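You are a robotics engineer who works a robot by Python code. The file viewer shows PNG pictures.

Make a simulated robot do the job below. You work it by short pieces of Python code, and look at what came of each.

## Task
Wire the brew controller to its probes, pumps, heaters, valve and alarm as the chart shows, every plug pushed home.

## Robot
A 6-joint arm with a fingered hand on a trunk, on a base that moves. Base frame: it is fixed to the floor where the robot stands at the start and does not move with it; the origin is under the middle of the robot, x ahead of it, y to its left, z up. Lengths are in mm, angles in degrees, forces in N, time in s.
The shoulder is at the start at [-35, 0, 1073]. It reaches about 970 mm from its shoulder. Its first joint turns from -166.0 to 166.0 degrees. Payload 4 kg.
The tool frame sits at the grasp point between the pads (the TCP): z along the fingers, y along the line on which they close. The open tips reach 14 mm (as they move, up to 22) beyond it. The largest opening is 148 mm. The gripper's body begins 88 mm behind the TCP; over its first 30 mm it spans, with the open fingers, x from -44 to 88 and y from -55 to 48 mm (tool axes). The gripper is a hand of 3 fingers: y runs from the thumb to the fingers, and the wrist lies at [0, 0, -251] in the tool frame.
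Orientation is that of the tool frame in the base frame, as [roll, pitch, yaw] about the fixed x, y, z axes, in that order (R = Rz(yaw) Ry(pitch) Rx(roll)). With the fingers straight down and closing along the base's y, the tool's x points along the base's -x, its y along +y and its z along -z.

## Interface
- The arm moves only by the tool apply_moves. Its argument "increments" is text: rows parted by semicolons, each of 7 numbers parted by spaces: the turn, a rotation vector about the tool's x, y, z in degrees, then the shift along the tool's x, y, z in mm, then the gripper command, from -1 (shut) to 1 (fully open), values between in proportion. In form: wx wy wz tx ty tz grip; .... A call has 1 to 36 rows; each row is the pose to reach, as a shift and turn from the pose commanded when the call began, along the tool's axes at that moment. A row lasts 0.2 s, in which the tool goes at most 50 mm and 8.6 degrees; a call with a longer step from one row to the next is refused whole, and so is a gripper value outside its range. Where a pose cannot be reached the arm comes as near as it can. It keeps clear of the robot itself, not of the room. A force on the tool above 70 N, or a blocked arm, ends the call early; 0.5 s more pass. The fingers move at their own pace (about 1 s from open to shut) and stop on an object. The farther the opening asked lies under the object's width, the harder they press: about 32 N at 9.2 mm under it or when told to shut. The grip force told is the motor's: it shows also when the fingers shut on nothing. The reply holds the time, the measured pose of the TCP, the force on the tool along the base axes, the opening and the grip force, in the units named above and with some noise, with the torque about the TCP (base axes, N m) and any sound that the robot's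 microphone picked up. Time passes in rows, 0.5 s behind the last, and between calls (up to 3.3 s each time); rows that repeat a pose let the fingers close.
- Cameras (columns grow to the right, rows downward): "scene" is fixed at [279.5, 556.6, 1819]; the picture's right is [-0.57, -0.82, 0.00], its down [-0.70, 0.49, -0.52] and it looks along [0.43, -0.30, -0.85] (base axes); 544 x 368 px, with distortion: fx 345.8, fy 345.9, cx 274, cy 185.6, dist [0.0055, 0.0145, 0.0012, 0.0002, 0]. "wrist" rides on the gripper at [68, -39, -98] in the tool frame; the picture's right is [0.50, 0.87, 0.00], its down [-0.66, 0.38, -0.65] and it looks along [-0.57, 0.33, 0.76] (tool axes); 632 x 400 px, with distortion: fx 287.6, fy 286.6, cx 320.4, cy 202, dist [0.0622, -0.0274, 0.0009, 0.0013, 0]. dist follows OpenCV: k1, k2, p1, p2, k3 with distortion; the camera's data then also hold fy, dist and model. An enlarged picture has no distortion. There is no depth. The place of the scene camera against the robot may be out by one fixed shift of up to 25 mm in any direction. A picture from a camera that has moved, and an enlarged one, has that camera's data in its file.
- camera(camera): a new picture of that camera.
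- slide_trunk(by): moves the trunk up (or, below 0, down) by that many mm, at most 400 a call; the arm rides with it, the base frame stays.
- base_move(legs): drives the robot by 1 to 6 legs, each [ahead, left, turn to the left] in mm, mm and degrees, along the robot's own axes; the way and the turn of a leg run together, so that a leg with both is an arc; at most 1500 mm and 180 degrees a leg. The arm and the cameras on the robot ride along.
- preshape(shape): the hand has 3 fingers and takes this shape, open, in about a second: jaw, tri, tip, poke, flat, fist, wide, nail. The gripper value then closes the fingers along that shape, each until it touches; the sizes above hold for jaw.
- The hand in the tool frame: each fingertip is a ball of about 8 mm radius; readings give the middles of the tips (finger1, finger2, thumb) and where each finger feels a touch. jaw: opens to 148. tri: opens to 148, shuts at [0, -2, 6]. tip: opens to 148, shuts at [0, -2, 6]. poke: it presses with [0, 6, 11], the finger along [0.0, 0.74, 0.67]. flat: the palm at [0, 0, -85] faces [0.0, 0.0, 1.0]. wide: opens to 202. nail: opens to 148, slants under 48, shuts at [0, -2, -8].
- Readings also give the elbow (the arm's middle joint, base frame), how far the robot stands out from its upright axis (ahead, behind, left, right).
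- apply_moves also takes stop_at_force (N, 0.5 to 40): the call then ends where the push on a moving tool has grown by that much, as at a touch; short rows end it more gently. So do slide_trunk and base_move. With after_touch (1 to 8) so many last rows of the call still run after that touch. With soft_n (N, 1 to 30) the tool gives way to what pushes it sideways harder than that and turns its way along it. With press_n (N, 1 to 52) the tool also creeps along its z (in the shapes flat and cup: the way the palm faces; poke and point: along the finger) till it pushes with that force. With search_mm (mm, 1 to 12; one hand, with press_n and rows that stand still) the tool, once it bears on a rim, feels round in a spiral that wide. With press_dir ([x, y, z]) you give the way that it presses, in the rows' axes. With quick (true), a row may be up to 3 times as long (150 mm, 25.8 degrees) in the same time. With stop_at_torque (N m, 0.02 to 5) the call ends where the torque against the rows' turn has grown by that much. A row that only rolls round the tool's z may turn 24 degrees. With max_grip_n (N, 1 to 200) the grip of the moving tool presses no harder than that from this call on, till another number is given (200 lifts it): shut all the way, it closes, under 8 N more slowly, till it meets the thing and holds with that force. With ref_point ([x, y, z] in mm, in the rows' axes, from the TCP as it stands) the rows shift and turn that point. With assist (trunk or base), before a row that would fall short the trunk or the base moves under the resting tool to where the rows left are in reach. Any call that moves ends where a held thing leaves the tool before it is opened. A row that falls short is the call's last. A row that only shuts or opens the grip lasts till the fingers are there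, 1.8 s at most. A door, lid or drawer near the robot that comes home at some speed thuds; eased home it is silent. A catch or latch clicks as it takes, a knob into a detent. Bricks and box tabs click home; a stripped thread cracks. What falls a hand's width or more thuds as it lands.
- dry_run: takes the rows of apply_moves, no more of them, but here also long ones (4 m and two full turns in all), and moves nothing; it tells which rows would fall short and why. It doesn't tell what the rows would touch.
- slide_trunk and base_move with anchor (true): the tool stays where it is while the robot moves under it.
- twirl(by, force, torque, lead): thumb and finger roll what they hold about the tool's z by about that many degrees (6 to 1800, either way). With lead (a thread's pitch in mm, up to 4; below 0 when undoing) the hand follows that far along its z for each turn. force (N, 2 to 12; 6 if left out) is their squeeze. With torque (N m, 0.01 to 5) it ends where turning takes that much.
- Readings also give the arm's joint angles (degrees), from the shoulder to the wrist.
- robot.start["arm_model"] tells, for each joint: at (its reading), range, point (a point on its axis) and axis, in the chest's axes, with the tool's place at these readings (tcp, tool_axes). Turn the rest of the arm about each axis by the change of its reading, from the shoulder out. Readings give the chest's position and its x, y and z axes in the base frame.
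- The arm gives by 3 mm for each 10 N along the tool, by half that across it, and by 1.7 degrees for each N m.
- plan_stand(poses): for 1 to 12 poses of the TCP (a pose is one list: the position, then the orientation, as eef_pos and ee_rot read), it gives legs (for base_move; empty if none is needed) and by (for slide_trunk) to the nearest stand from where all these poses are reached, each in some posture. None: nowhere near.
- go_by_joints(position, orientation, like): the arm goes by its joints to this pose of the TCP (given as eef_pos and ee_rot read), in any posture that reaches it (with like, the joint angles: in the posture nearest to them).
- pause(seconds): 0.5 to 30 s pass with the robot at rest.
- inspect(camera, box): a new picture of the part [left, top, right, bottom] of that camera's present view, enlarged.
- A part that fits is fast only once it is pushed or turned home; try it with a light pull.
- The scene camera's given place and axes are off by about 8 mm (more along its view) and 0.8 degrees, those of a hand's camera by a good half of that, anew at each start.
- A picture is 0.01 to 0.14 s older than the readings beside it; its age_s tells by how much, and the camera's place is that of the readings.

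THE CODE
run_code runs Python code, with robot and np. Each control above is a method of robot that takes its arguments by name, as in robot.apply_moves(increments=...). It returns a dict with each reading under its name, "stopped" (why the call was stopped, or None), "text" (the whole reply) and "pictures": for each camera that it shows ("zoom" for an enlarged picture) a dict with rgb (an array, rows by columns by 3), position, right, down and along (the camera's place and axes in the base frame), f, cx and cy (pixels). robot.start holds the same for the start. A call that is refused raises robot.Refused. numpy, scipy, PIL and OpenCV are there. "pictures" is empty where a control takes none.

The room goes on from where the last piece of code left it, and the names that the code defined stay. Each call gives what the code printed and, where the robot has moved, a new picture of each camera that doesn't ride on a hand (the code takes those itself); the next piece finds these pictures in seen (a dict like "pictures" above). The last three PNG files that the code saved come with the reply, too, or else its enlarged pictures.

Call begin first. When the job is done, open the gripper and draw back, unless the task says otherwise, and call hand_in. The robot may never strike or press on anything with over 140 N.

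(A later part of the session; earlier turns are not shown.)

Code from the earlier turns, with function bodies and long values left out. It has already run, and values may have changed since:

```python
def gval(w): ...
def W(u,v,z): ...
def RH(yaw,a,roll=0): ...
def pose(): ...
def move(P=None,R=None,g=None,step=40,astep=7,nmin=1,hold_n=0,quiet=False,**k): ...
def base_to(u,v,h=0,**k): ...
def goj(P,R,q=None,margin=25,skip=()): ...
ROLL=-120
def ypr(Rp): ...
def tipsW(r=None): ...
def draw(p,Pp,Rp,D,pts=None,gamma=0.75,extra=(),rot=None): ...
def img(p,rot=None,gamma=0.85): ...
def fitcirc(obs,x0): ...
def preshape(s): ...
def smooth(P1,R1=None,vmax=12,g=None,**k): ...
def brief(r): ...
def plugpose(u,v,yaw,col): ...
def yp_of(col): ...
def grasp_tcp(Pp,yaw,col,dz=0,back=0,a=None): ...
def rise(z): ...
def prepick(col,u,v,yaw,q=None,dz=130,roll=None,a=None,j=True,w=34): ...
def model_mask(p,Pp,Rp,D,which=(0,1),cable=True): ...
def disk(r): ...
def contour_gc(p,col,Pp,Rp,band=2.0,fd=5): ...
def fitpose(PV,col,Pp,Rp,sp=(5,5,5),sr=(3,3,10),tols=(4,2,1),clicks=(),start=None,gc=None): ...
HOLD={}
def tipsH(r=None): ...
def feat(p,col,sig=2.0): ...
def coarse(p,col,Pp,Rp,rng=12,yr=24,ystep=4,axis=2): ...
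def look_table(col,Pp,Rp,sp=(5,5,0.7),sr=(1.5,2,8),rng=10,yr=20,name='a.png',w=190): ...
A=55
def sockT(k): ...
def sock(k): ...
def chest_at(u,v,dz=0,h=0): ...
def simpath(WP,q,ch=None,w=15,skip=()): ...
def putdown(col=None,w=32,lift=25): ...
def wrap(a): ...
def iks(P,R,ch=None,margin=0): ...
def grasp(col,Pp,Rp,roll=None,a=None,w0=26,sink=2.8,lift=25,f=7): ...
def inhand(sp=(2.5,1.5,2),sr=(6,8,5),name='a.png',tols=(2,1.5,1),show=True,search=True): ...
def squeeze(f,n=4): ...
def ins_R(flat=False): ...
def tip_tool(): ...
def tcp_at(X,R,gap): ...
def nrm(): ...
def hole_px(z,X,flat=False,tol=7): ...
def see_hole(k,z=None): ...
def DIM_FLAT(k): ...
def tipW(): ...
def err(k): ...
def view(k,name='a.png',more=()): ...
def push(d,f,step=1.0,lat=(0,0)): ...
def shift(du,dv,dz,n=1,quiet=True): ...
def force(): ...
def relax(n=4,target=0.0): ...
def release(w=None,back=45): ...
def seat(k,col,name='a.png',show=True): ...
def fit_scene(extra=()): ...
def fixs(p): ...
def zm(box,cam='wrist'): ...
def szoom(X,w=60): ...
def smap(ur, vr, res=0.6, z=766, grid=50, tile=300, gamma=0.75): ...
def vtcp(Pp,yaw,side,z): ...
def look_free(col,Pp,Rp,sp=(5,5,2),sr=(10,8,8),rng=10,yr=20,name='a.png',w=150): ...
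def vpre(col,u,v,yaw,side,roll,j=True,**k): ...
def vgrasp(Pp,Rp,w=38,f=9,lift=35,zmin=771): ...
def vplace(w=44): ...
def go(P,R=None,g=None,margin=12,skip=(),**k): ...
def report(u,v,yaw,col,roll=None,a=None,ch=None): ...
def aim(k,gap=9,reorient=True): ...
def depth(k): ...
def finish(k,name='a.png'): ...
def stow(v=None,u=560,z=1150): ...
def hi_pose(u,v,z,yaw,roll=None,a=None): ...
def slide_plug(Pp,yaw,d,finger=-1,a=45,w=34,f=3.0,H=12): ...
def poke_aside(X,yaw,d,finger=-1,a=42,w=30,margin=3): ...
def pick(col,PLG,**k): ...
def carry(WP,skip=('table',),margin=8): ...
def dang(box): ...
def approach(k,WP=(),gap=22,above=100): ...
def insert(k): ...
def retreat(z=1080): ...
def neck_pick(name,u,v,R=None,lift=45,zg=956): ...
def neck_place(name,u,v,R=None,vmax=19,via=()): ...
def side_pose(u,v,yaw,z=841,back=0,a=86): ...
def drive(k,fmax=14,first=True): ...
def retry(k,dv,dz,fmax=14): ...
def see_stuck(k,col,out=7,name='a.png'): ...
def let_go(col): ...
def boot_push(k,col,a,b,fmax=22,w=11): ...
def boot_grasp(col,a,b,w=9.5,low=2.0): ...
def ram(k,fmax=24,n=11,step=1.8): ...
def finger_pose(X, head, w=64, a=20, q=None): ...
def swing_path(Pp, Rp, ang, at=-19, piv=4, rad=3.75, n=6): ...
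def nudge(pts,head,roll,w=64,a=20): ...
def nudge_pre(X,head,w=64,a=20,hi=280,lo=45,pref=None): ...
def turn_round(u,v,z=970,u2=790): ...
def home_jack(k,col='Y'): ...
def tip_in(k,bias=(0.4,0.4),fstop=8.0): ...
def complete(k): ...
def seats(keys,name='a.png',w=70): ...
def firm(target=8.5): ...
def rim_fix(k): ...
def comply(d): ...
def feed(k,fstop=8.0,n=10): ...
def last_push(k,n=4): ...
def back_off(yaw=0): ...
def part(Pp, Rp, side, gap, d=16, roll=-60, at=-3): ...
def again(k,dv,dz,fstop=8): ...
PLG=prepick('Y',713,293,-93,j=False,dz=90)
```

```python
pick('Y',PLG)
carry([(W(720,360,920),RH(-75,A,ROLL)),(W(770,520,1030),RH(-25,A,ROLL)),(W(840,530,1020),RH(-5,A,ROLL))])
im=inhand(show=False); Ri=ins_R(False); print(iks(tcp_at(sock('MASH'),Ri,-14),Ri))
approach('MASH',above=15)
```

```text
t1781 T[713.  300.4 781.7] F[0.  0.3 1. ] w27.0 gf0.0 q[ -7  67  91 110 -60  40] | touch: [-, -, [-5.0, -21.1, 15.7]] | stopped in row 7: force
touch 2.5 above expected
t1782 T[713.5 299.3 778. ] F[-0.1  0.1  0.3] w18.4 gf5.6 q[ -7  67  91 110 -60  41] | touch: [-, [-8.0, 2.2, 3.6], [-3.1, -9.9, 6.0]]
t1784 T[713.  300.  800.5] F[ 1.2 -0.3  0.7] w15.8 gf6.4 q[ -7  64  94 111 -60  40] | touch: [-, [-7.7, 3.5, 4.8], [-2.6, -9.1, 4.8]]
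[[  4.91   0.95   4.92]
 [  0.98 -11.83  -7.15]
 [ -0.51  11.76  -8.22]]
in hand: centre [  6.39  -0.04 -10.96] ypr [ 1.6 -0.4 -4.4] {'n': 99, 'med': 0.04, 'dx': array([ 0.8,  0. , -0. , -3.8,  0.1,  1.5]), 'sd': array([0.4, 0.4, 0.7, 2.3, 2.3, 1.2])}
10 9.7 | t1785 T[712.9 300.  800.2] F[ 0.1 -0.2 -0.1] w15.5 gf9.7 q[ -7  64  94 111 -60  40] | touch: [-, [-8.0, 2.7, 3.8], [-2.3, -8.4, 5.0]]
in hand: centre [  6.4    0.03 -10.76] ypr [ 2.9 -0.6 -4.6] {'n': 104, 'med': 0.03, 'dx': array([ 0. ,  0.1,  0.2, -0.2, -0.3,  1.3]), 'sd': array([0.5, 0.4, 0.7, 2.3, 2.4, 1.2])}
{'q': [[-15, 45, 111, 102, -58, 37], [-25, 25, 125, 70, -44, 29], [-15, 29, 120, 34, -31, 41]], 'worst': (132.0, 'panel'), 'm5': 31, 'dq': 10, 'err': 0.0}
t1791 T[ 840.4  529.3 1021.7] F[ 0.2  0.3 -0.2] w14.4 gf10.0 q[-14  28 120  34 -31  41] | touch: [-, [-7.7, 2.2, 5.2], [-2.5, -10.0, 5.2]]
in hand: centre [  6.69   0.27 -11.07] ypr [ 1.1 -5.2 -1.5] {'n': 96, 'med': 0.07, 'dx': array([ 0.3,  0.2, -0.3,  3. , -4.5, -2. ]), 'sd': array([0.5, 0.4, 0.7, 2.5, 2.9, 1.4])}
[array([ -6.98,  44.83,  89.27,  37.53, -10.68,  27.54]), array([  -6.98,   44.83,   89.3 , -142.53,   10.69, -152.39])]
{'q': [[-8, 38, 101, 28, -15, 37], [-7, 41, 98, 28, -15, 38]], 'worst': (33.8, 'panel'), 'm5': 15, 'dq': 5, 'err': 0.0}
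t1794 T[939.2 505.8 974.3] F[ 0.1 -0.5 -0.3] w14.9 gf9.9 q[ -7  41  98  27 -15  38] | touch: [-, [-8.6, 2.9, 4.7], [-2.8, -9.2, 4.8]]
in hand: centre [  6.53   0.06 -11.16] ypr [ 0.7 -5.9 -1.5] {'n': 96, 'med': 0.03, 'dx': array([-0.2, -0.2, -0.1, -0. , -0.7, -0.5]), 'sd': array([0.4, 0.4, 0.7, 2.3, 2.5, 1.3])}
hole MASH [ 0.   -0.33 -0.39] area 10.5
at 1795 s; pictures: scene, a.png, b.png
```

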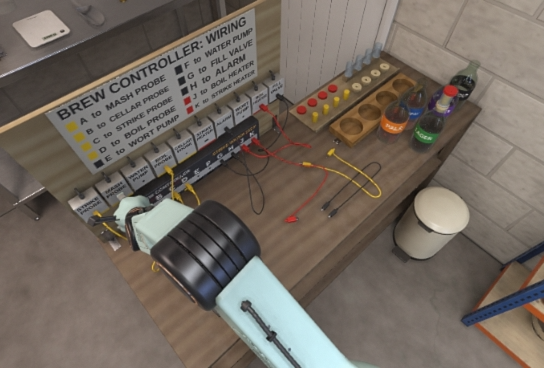

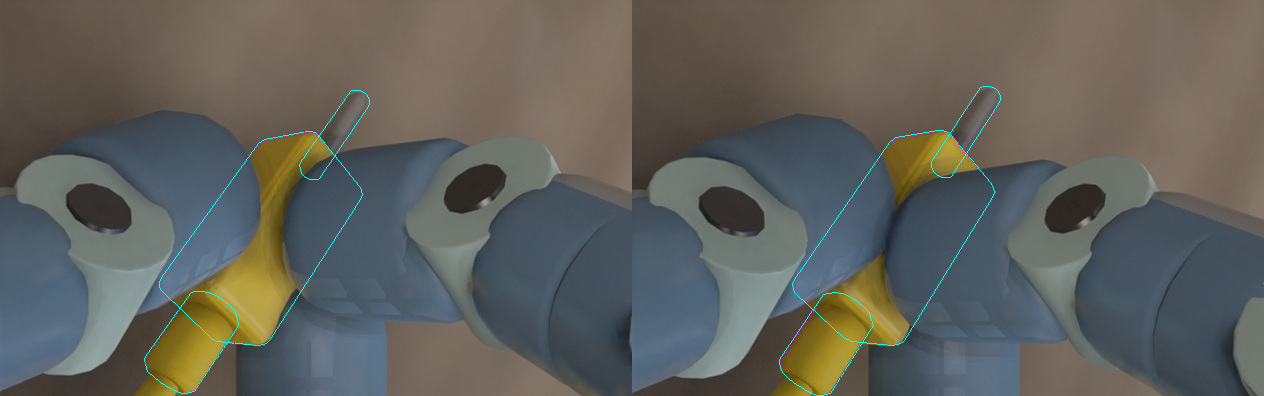

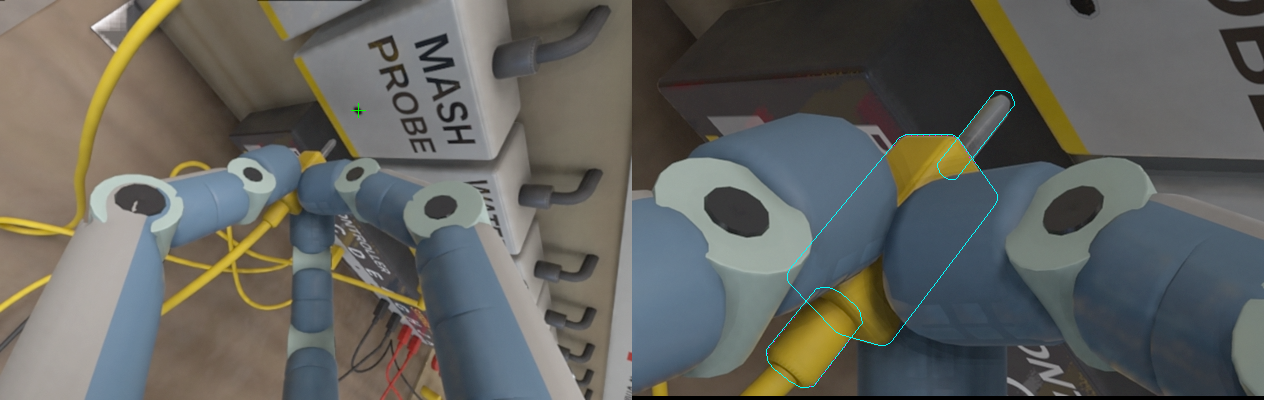

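```python
ok=tip_in('MASH',bias=(0.4,1.2))
if ok: print(complete('MASH'))
```

```text
in hand: centre [  6.57   0.11 -11.15] ypr [ 0.9 -5.9 -2. ] {'n': 95, 'med': 0.04, 'dx': array([ 0. ,  0.1,  0. , -0.5,  0. ,  0.2]), 'sd': array([0.3, 0.3, 0.5, 1.8, 1.4, 0.7])}
hole MASH [ 0.   -0.5  -0.45] area 9.1
aim err [ 8.88 -0.59  0.29]
t1800 T[962.3 507.1 977.3] F[-0.3 -0.7  0.5] w15.6 gf9.5 q[ -7  43  92  34 -10  30] | touch: [[-2.8, 4.0, 6.8], [-8.7, 2.4, 3.2], [-1.8, -9.4, 5.0]] | stopped in row 12: force
touch d2.5
['d2.9 F2.6/0.1/0.5', 'd5.0 F4.0/0.1/0.3', 'd6.3 F3.2/-0.4/-0.1', 'd7.5 F4.5/-0.0/0.1', 'd7.2 F6.7/0.5/-0.1', 'd8.6 F7.9/0.7/0.3', 'd9.7 F10.0/0.1/0.2']
['d9.4 F10.5/0.4/0.5', 'd13.4 F9.9/0.4/0.3', 'd14.0 F9.2/0.6/-0.1 SNAP', 'd15.5 F10.3/-0.6/-0.6', 'd16.5 F11.0/-0.5/0.0']
pull [ 1.7  0.8 -0.4] depth 15.1
t1817 T[ 943.4  507.7 1006.5] F[0.1 0.1 1.1] w31.3 gf0.1 q[ -7  38  96  37 -10  28]
seat gap 0.4 [ 1.1 -0.5 -3.4] {'n': 266, 'med': 0.07, 'dx': array([-0.4,  1.7, -0.8, -3.4, -0.5,  0.8]), 'sd': array([0.3, 0.2, 0.5, 1. , 1.1, 0.5])}
True
at 1817 s; pictures: scene, a.png, c.png
```

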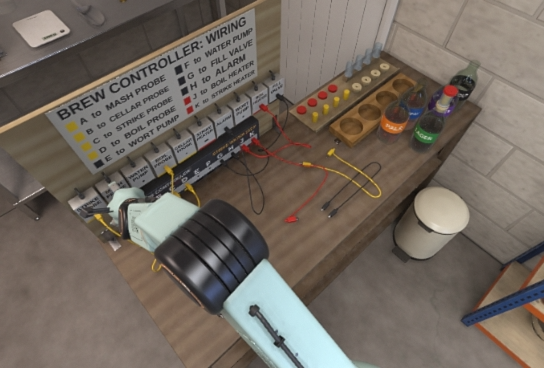

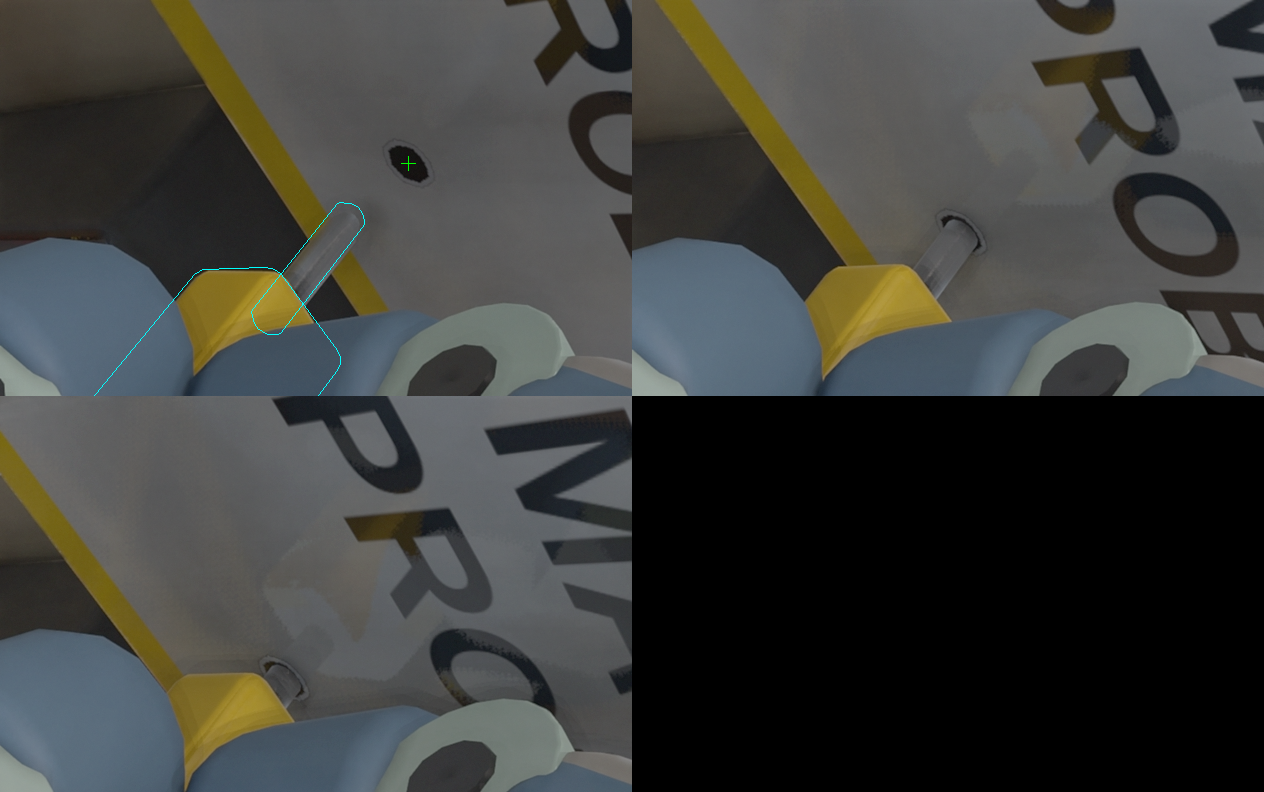

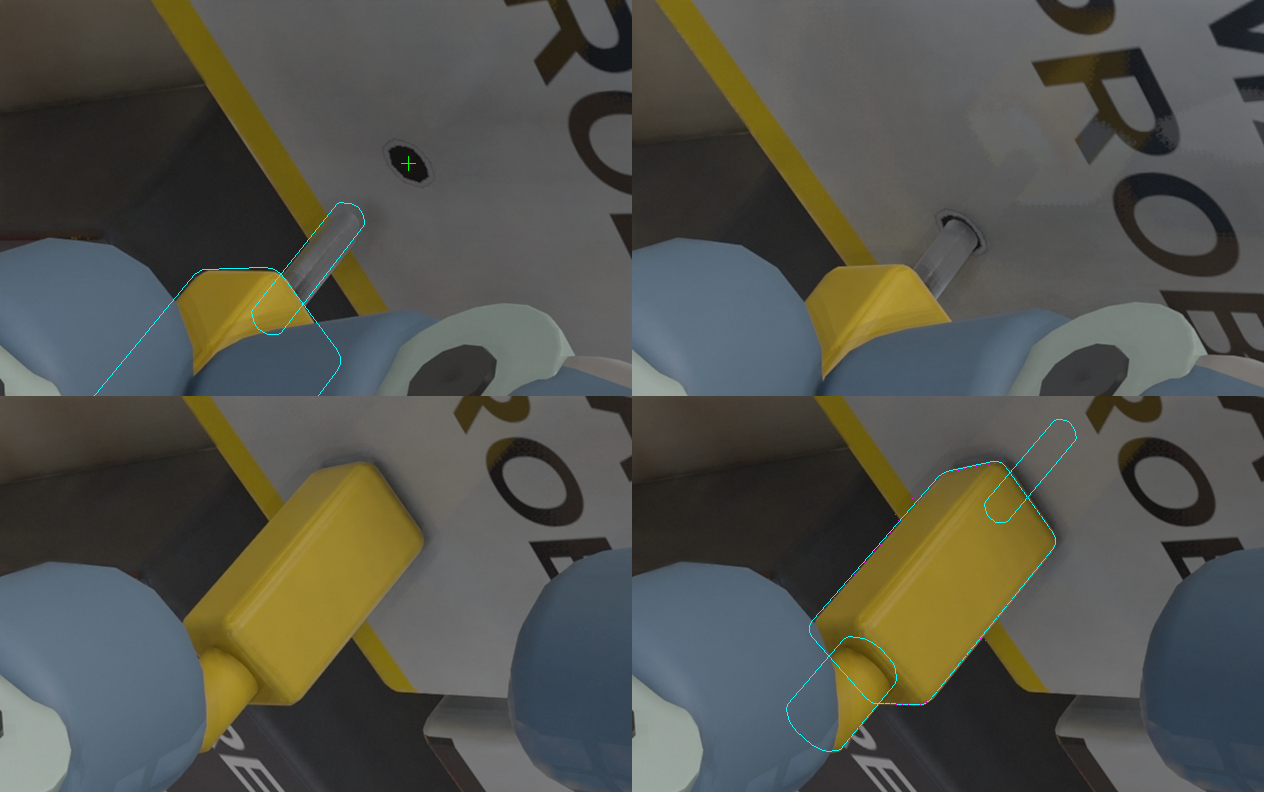

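```python
back_off(); stow()
smap((540,1010),(0,660),0.55).save('a.png'); img(szoom(W(870,450,850),150),False).save('b.png')
```

```text
goj [50. 18. 90.  4. 68.  9.] (180.0, 'panel') t1822 T[ 559.4   61.  1150.3] F[0.9 0.2 0.3] w30.3 gf0.1 q[50 19 90  4 68  9]
at 1822 s; pictures: scene, a.png, b.png
```

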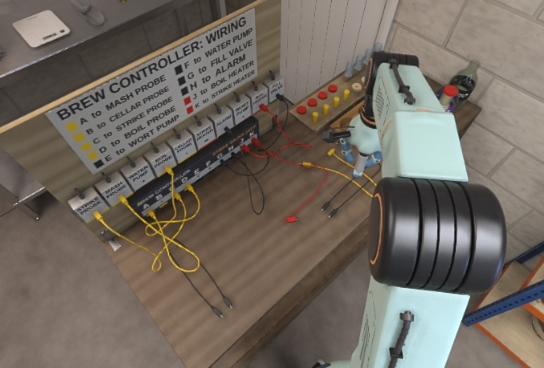

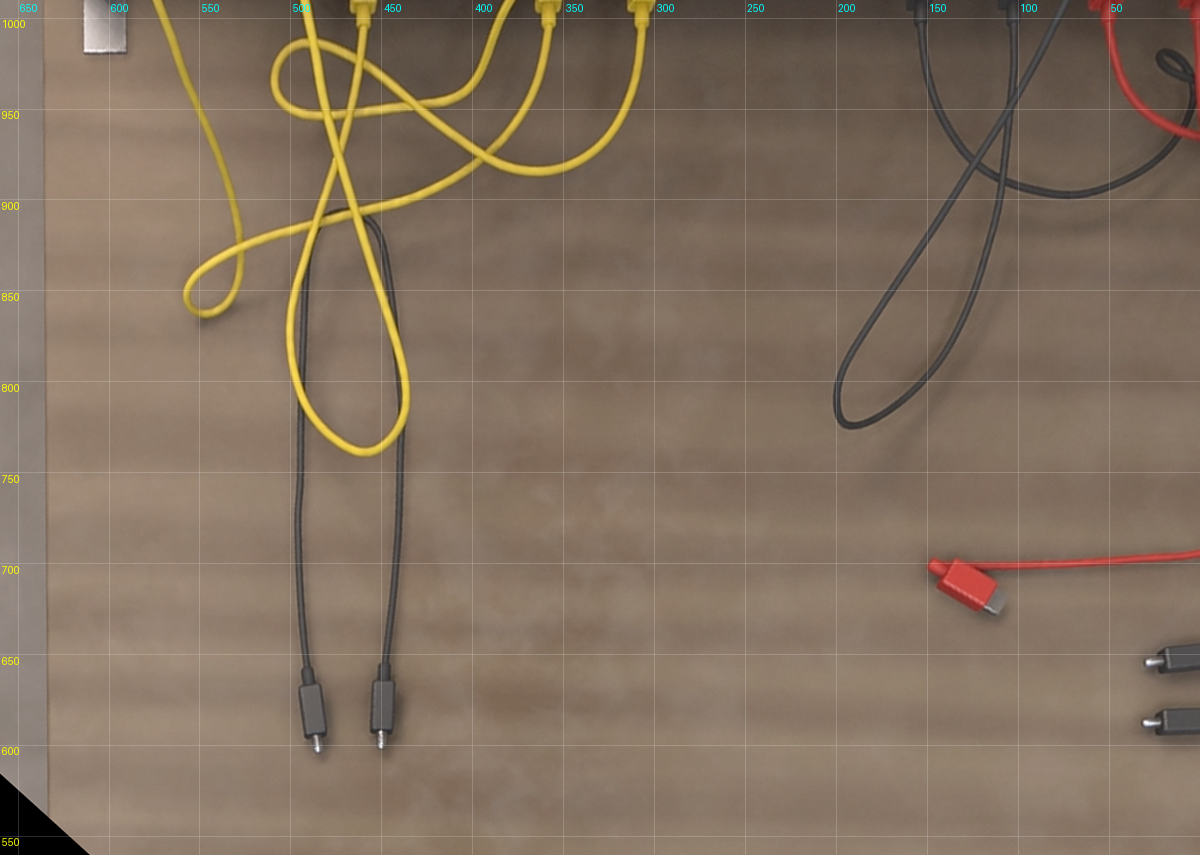

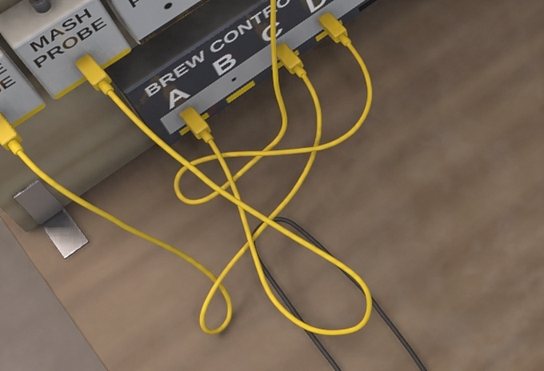

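```python
base_to(230,380)
Pp,Rp=plugpose(622,450,180,'K'); R=RH(270,0,120); print([q.round() for q in iks(vtcp(Pp,180,1,780),R)],[q.round() for q in iks(W(720,300,780),RH(360,0,120))])
move(g=gval(46),hold_n=1,quiet=True)
P=W(610,440,980); S=[q for q in iks(P,R) if q[4]>0]; goj(P,R,S[0])
go(vtcp(Pp,180,1,812),R); HOLD.update(side=1,vroll=120,col='K')
PLG=look_free('K',Pp,Rp,sp=(5,5,0.7))
```

```text
base [227.7 377.7   0.3] None t1824 T[ 557.6    0.6 1149.2] F[-0.3 -0.4 -0.7] w30.3 gf0.0 q[50 19 90  4 68  9]
[array([-10.,  46., 119.,  -5.,  10.,  46.])] [array([  9.,  52., 100.,   2.,  23., -70.])]
goj [ -9.  16. 125.  -1.  34.  40.] (205.5, 'table') t1827 T[610.3 440.9 978.3] F[ 0.2  0.2 -0.5] w44.4 gf0.0 q[ -9  17 124  -2  34  41]
t1829 T[621.5 454.4 813.8] F[ 0.7  0.1 -0.4] w44.4 gf0.0 q[-10  42 121  -3  13  43]
plug [619.03 450.29 766.08] [177.2  -0.3   0.8] {'n': 339, 'med': 0.06, 'dx': array([-0.1, -0.3,  0.4,  0.8, -0.3, -0.8]), 'sd': array([0.1, 0.3, 0.5, 1.4, 1.7, 1. ])} 0.69
at 1829 s; pictures: scene, a.png
```

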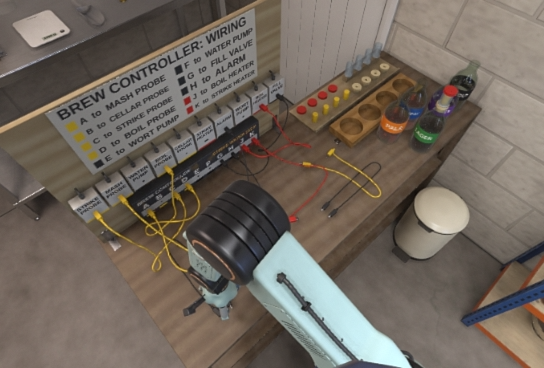

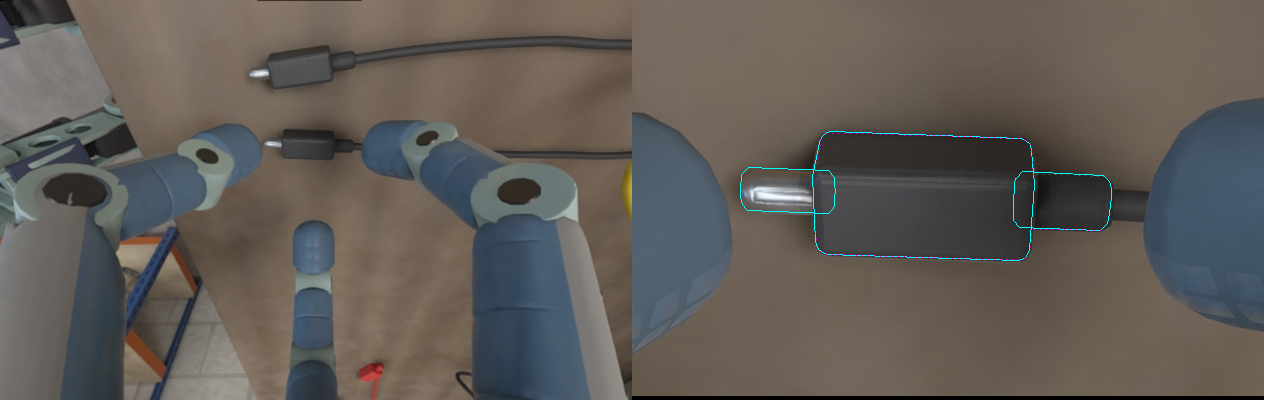

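```python
r=vgrasp(*PLG,w=40,lift=14)
img(zm([222,110,412,230]),False).save('c.png')
move(W(660,370,790),RH(315,0,120),step=12,astep=5,quiet=True)
r=move(W(690,290,790),RH(355,0,120),step=12,astep=5)
vplace(w=46)
P,R=pose(); Pp=P+R@HOLD['p']; Pp[2]=765.7; Rp=R@HOLD['R']
PLG=look_free('K',Pp,Rp,sp=(5,5,0.7),yr=32)
go(W(640,300,1000),R,g=gval(34),quiet=True)
stow(); smap((520,1010),(0,660),0.6).save('b.png')
```

```text
t1833 T[621.  454.3 775.7] F[0.2 0.4 1.6] w38.9 gf0.1 q[-10  47 119  -6   8  50] | touch: [-, [-24.5, 11.2, 14.5], -] | stopped in row 10: force
t1835 T[620.  453.6 773.2] F[ 0.1 -0.1 -0.1] w22.9 gf9.1 q[-10  47 120  -6   8  49] | touch: [[6.9, 8.3, 5.6], [-9.0, 5.4, 4.0], [-4.1, -12.5, 4.4]]
t1836 T[619.5 454.  788.9] F[-0.6  0.1 -0.5] w21.7 gf8.9 q[-10  45 120  -6  10  49] | touch: [[5.9, 9.2, 5.5], [-9.7, 6.2, 4.6], [-4.5, -11.7, 3.8]]
t1841 T[690.6 288.8 790.3] F[ 0.6  0.2 -0.4] w22.1 gf9.0 q[ 11  49 106   2  20 -68] | touch: [[6.8, 10.4, 5.8], [-10.1, 5.5, 5.2], [-3.9, -12.1, 4.5]]
t1843 T[689.  289.4 775.5] F[0.4 0.2 1.4] w21.7 gf9.3 q[ 10  51 105   2  19 -67] | touch: [[6.6, 10.5, 6.1], [-8.4, 5.9, 4.4], [-4.1, -11.5, 4.6]] | stopped in row 11: force
plug [693.64 291.97 766.63] [-110.7   -1.    -2. ] {'n': 305, 'med': 0.05, 'dx': array([ 0. , -0.4,  0.9, -3. , -0.6,  0.3]), 'sd': array([0.1, 0.3, 0.5, 1.5, 1.9, 1. ])} 0.64
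goj [50. 19. 90.  4. 68.  9.] (226.1, 'table') t1851 T[ 559.7   -2.8 1150.5] F[-0.2  0.5  0.6] w33.2 gf0.1 q[50 19 90  4 68  9]
at 1851 s; pictures: scene, c.png, a.png, b.png
```

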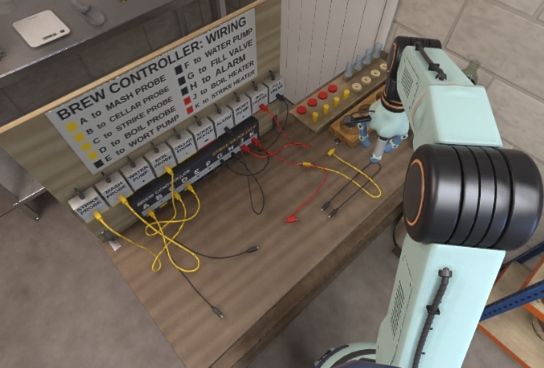

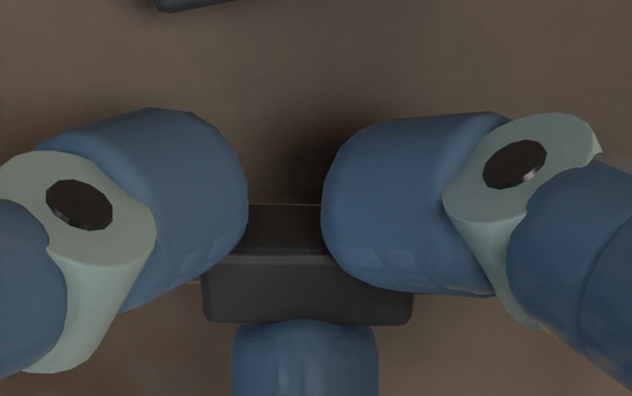

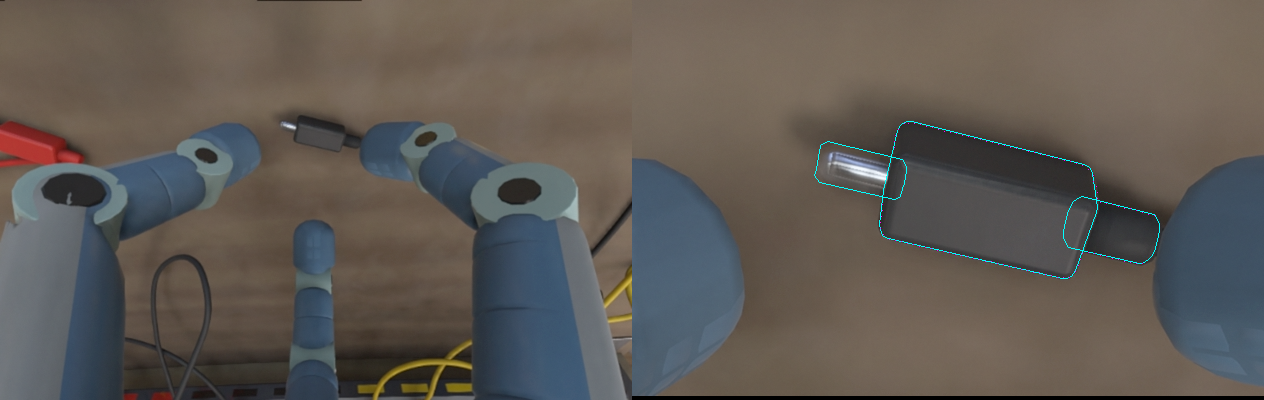

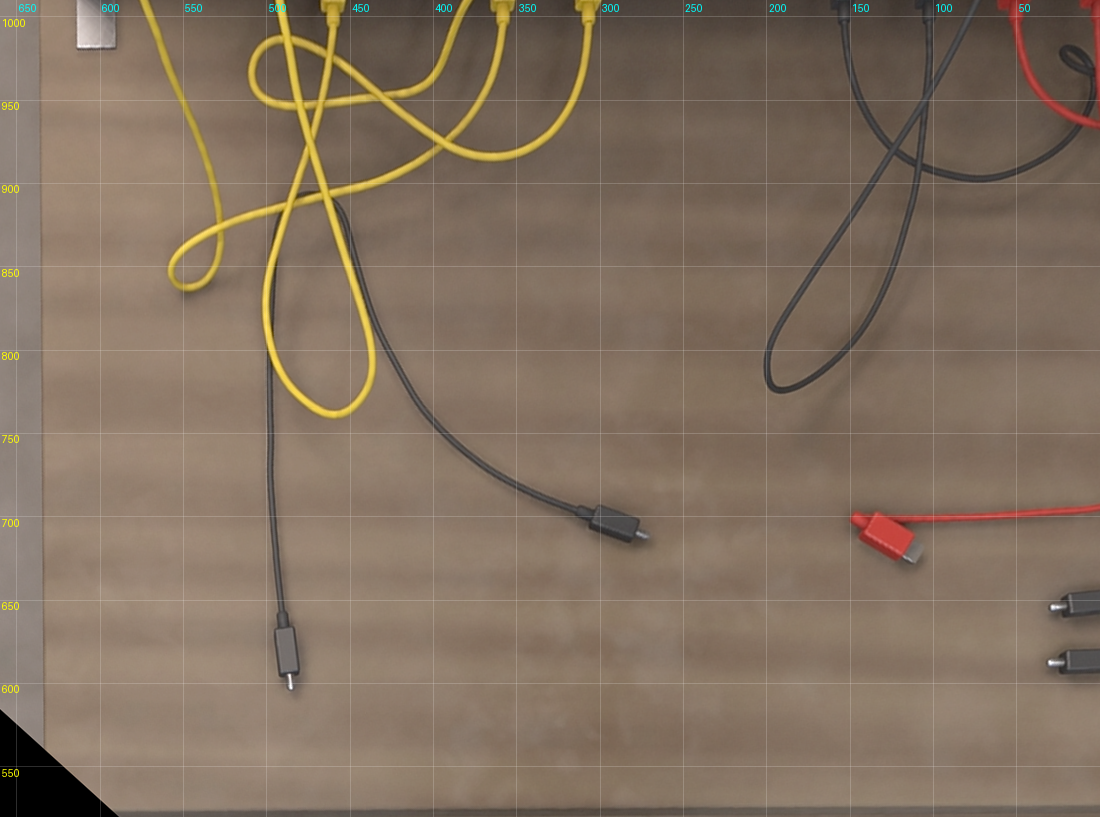

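```python
report(693.6,292,-110.7,'K')
hi_pose(660,270,1020,-95)
PLG=prepick('K',693.6,292,-108,j=False,dz=70)
img(szoom(W(800,430,850),130),False).save('b.png')
```

```text
150 [-12.  53.  87. 135. -79.  31.] {}
150 [ -12.   53.   87.  -45.   79. -149.] {}
0 [-11.  71.  78. 132. -72.  37.] {}
0 [ -11.   71.   78.  -48.   72. -143.] {}
goj [-12.  32. 111. 122. -69.  28.] (105.3, 'panel') t1854 T[ 659.4  270.  1020.4] F[ 0.6 -0.4 -0.4] w32.7 gf0.0 q[-12  32 111 122 -70  28]
t1856 T[699.5 307.1 799.9] F[0.7 0.3 0. ] w32.7 gf0.1 q[-12  68  81 131 -71  37]
plug [693.58 292.39 766.37] [-109.9   -0.1    0.5] {'n': 151, 'med': 0.06, 'dx': array([-0.7,  0.6,  0.7,  0.5, -0.1,  0.1]), 'sd': array([0.3, 0.3, 0.5, 1.1, 1.1, 0.6])} 0.4
at 1857 s; pictures: scene, a.png, b.png
```

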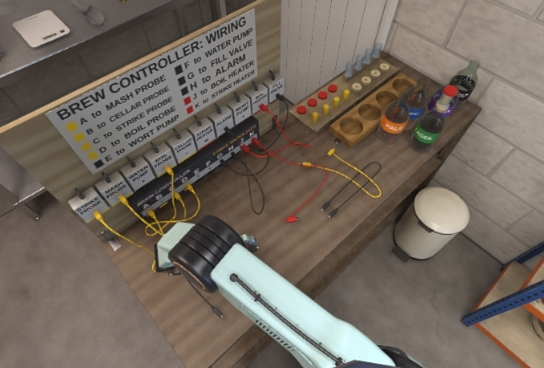

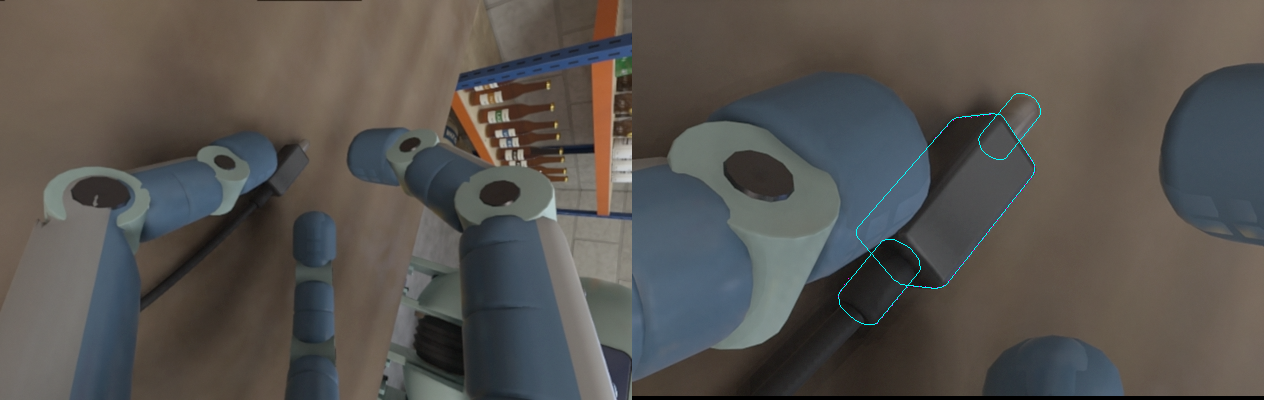

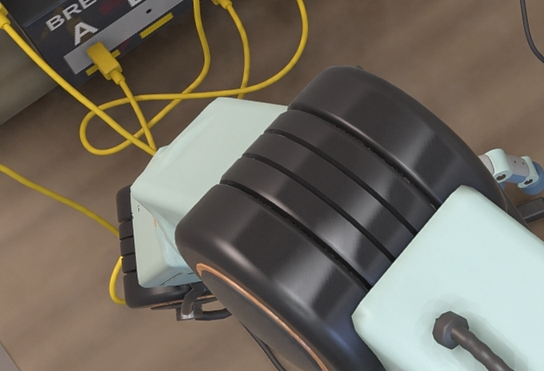

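```python
pick('K',PLG)
carry([(W(700,260,880),RH(-85,A,ROLL)),(W(780,262,950),RH(-25,A,ROLL))])
base_to(230,300,anchor=True)
carry([(W(850,268,950),RH(-3,A,ROLL))])
im=inhand(show=False); Ri=ins_R(False); print(iks(tcp_at(sock('E'),Ri,-10),Ri))
approach('E',above=70)
```

```text
t1860 T[695.8 299.1 781.2] F[ 0.  -0.6  0.1] w25.4 gf0.0 q[-11  70  79 131 -71  37] | touch: [-, -, [-5.2, -22.3, 15.3]] | stopped in row 7: force
touch 2.1 above expected
t1861 T[697.  297.3 778.9] F[-0.2  0.1  0.3] w18.4 gf5.9 q[-11  71  78 132 -72  37] | touch: [-, [-8.9, 2.2, 4.0], [-2.5, -8.6, 3.4]]
t1863 T[695.  298.5 803.3] F[ 0.1 -0.9 -0.6] w15.4 gf6.9 q[-11  68  81 132 -72  37] | touch: [-, [-9.0, 3.2, 4.6], [-3.2, -9.1, 5.0]]
[[  3.21  -0.32   3.19]
 [ -0.44 -12.43  -7.42]
 [  0.42  11.68  -8.81]]
in hand: centre [  7.56  -0.09 -10.17] ypr [-2.3  2.  -2.3] {'n': 89, 'med': 0.04, 'dx': array([ 1.5,  0.2,  0.4, -2.9,  2.1, -2.3]), 'sd': array([0.5, 0.6, 1. , 2.7, 1.9, 1.3])}
10 9.4 | t1864 T[695.1 298.4 803. ] F[-0.2 -0.2  0. ] w13.8 gf9.4 q[-11  68  81 132 -72  37] | touch: [[-3.5, 1.7, 6.1], [-8.3, 2.6, 6.1], [-2.8, -8.6, 5.1]]
in hand: centre [  7.42   0.17 -10.38] ypr [-1.6  3.5 -2.2] {'n': 87, 'med': 0.04, 'dx': array([-0.1,  0.3, -0.2,  0.1,  1.5,  0.7]), 'sd': array([0.6, 0.5, 1. , 2.8, 2. , 1.3])}
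{'q': [[-10, 51, 107, 106, -59, 39], [5, 35, 129, 24, -44, 55]], 'worst': (172.1, 'panel'), 'm5': 44, 'dq': 9, 'err': 0.0}
t1869 T[779.1 261.7 950.8] F[ 0.6 -0.1 -0.6] w12.7 gf9.9 q[  5  35 129  24 -44  55] | touch: [[-3.0, -0.7, 4.9], [-8.6, 1.7, 5.1], [-2.6, -9.3, 4.9]]
base [229.5 300.3  -0.1] None t1872 T[780.6 260.9 950.4] F[ 0.3 -0.4 -0.7] w12.7 gf9.7 q[ -7  35 128  39 -46  50] | touch: [[-2.5, -0.9, 4.9], [-8.9, 2.4, 4.8], [-2.5, -8.9, 4.4]]
{'q': [[3, 38, 119, 0, -37, 60]], 'worst': (122.0, 'panel'), 'm5': 37, 'dq': 11, 'err': 0.0}
t1874 T[850.3 269.1 950.3] F[-0.3  0.3 -0.6] w13.4 gf10.2 q[  3  38 119   0 -37  60] | touch: [[-5.6, 1.4, 3.9], [-9.3, 1.6, 4.7], [-3.1, -8.7, 4.9]]
in hand: centre [  8.19  -0.08 -10.9 ] ypr [-2.8  0.8 -1.5] {'n': 75, 'med': 0.08, 'dx': array([ 0.8, -0.2, -0.5,  0.8, -2.7, -1.3]), 'sd': array([0.8, 0.6, 1.1, 3. , 2.5, 1.5])}
[array([  3.97,  61.93,  86.73, -12.33, -29.67,  66.97])]
{'q': [[4, 49, 101, -12, -32, 67], [4, 59, 94, -11, -35, 65]], 'worst': (31.7, 'panel'), 'm5': 32, 'dq': 6, 'err': 0.0}
t1876 T[940.2 271.1 838.2] F[ 0.8  0.3 -1.4] w13.8 gf10.2 q[  4  60  94 -11 -35  65] | touch: [-, [-9.0, 2.0, 5.0], [-3.1, -9.4, 5.1]]
in hand: centre [  8.23  -0.1  -10.77] ypr [-3.2  1.5  0.4] {'n': 77, 'med': 0.06, 'dx': array([ 0. , -0. ,  0.1,  1.9,  0.7, -0.3]), 'sd': array([0.6, 0.5, 1. , 3. , 1.9, 1.2])}
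hole E [ 0.   -0.55 -1.2 ] area 22.8
at 1877 s; pictures: scene, a.png, b.png
```

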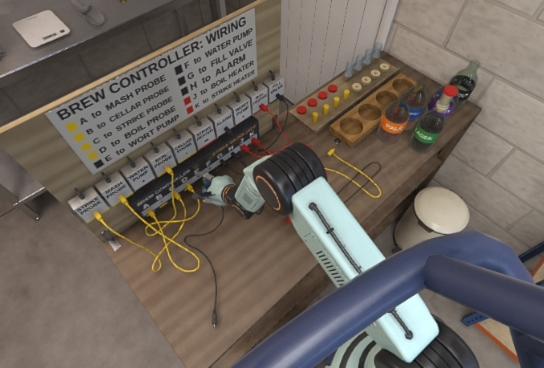

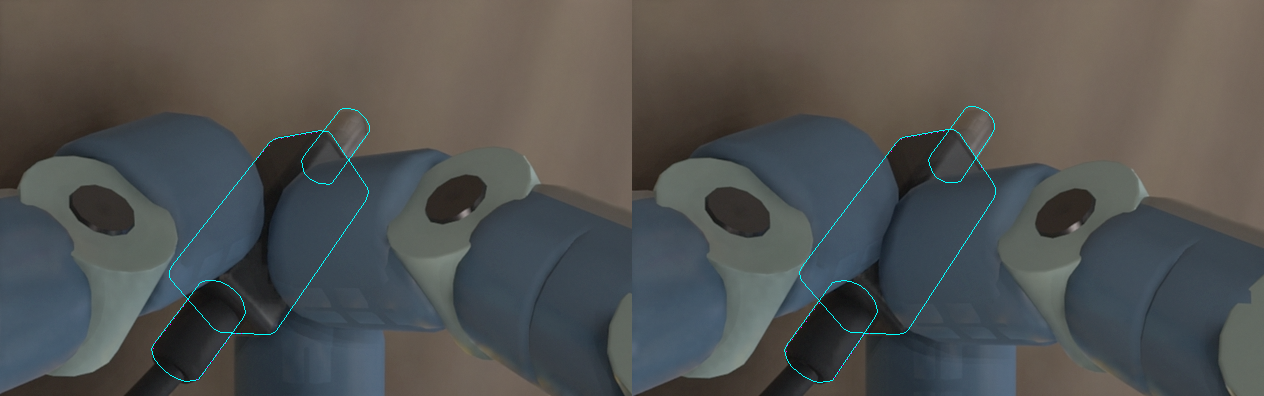

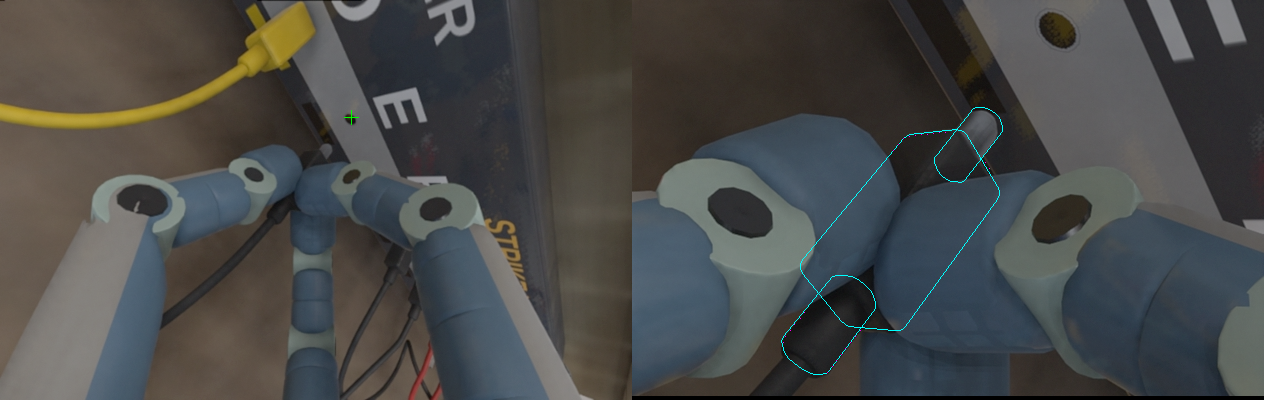

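```python
ok=tip_in('E',bias=(0.3,0.8))
if ok: print(complete('E'))
```

```text
in hand: centre [  8.36   0.01 -10.57] ypr [-2.9  0.7  0.3] {'n': 80, 'med': 0.06, 'dx': array([ 0.1,  0.1,  0.2, -0.1, -0.8,  0.3]), 'sd': array([0.4, 0.3, 0.5, 2.3, 1.2, 0.7])}
hole E [ 0.   -0.06 -1.2 ] area 21.2
aim err [ 8.91  0.35 -0.62]
t1882 T[962.2 270.2 840.2] F[-1.2 -0.4  0.3] w12.7 gf10.0 q[  4  61  90 -13 -33  67] | touch: [[-2.2, -0.5, 6.2], [-9.1, 1.8, 4.9], [-3.3, -8.9, 4.9]] | stopped in row 11: force
touch d0.1
['d1.9 F3.2/0.8/0.6', 'd1.9 F5.1/0.3/0.7', 'd3.6 F5.6/0.2/0.6', 'd4.0 F6.3/0.2/0.5', 'd5.0 F7.7/0.6/0.8', 'd5.8 F9.3/0.3/0.9']
['d7.1 F10.6/0.6/1.2', 'd9.9 F7.7/1.1/1.2 SNAP', 'd10.5 F9.6/0.6/0.7', 'd11.3 F12.6/1.1/0.3']
pull [2.3 0.5 0.2] depth 10.2
t1897 T[937.1 272.2 869.6] F[-0.4 -1.  -0.6] w29.6 gf0.0 q[  4  55  97 -12 -35  66]
seat gap 0.1 [1.7 0.  2.4] {'n': 222, 'med': 0.1, 'dx': array([-0.1,  0.7,  0.4,  2.4,  0.1,  1.4]), 'sd': array([0.4, 0.3, 0.5, 1.4, 0.9, 0.5])}
True
at 1898 s; pictures: scene, a.png, c.png
```

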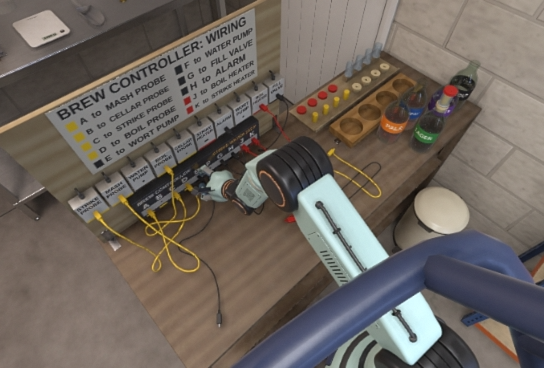

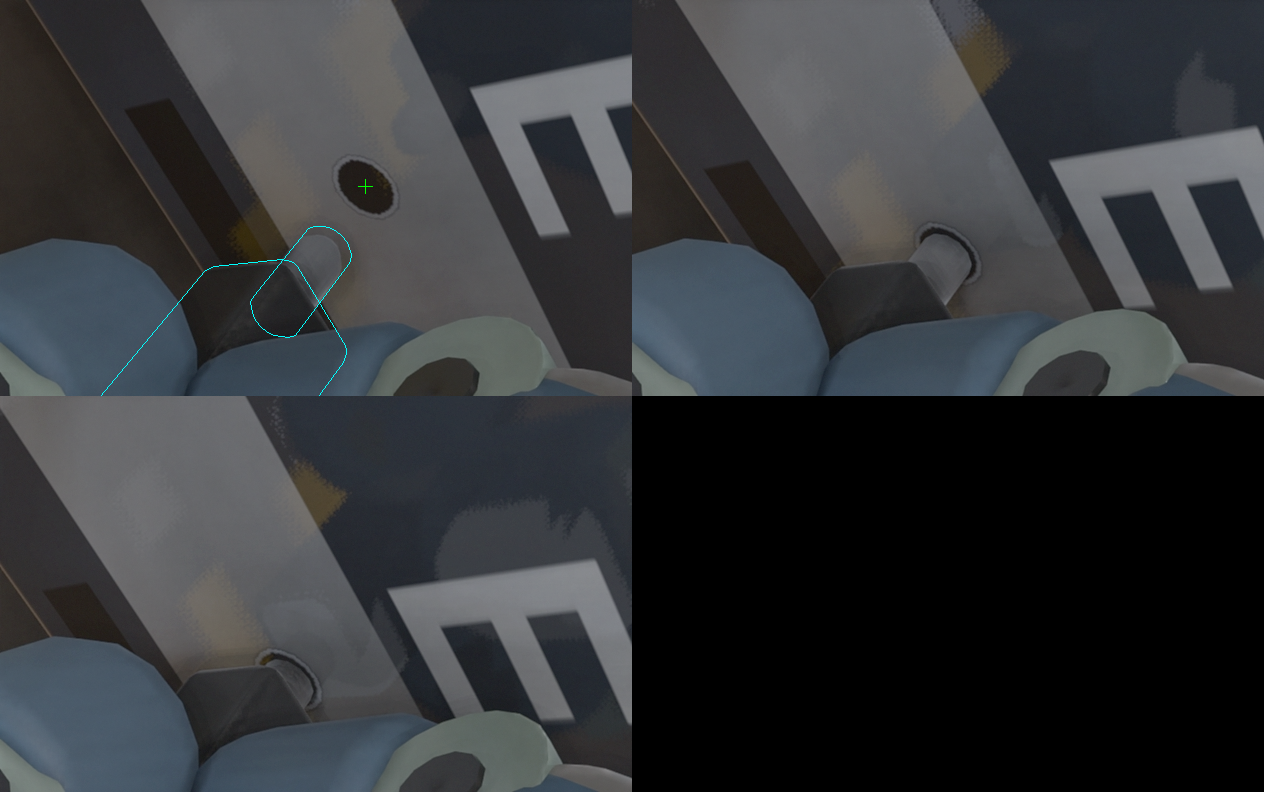

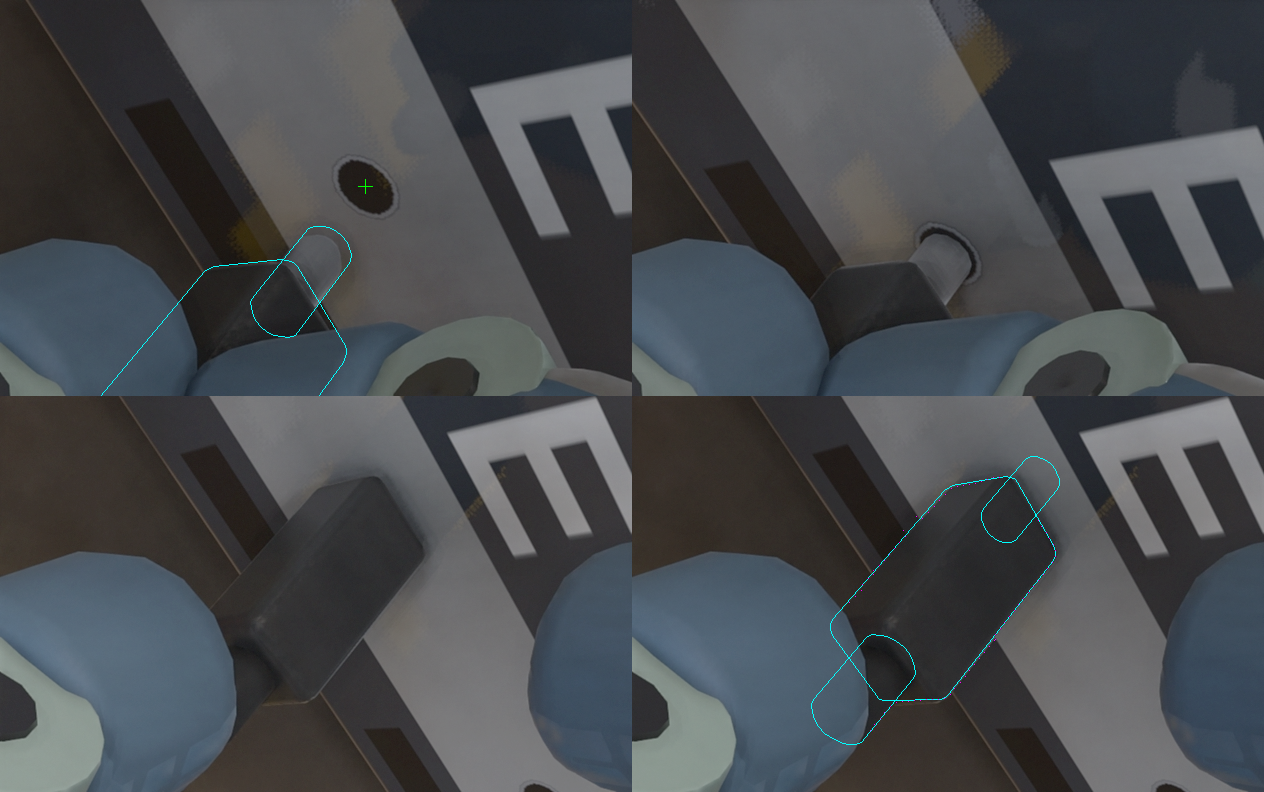

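```python
back_off(); stow()
smap((520,1010),(-280,660),0.62).save('a.png')
```

```text
goj [50. 19. 90.  4. 68.  9.] (191.8, 'panel') t1902 T[ 558.8  -80.7 1149.6] F[ 0.1 -0.2  0.3] w29.5 gf0.1 q[50 19 90  4 68  8]
at 1902 s; pictures: scene, a.png
```

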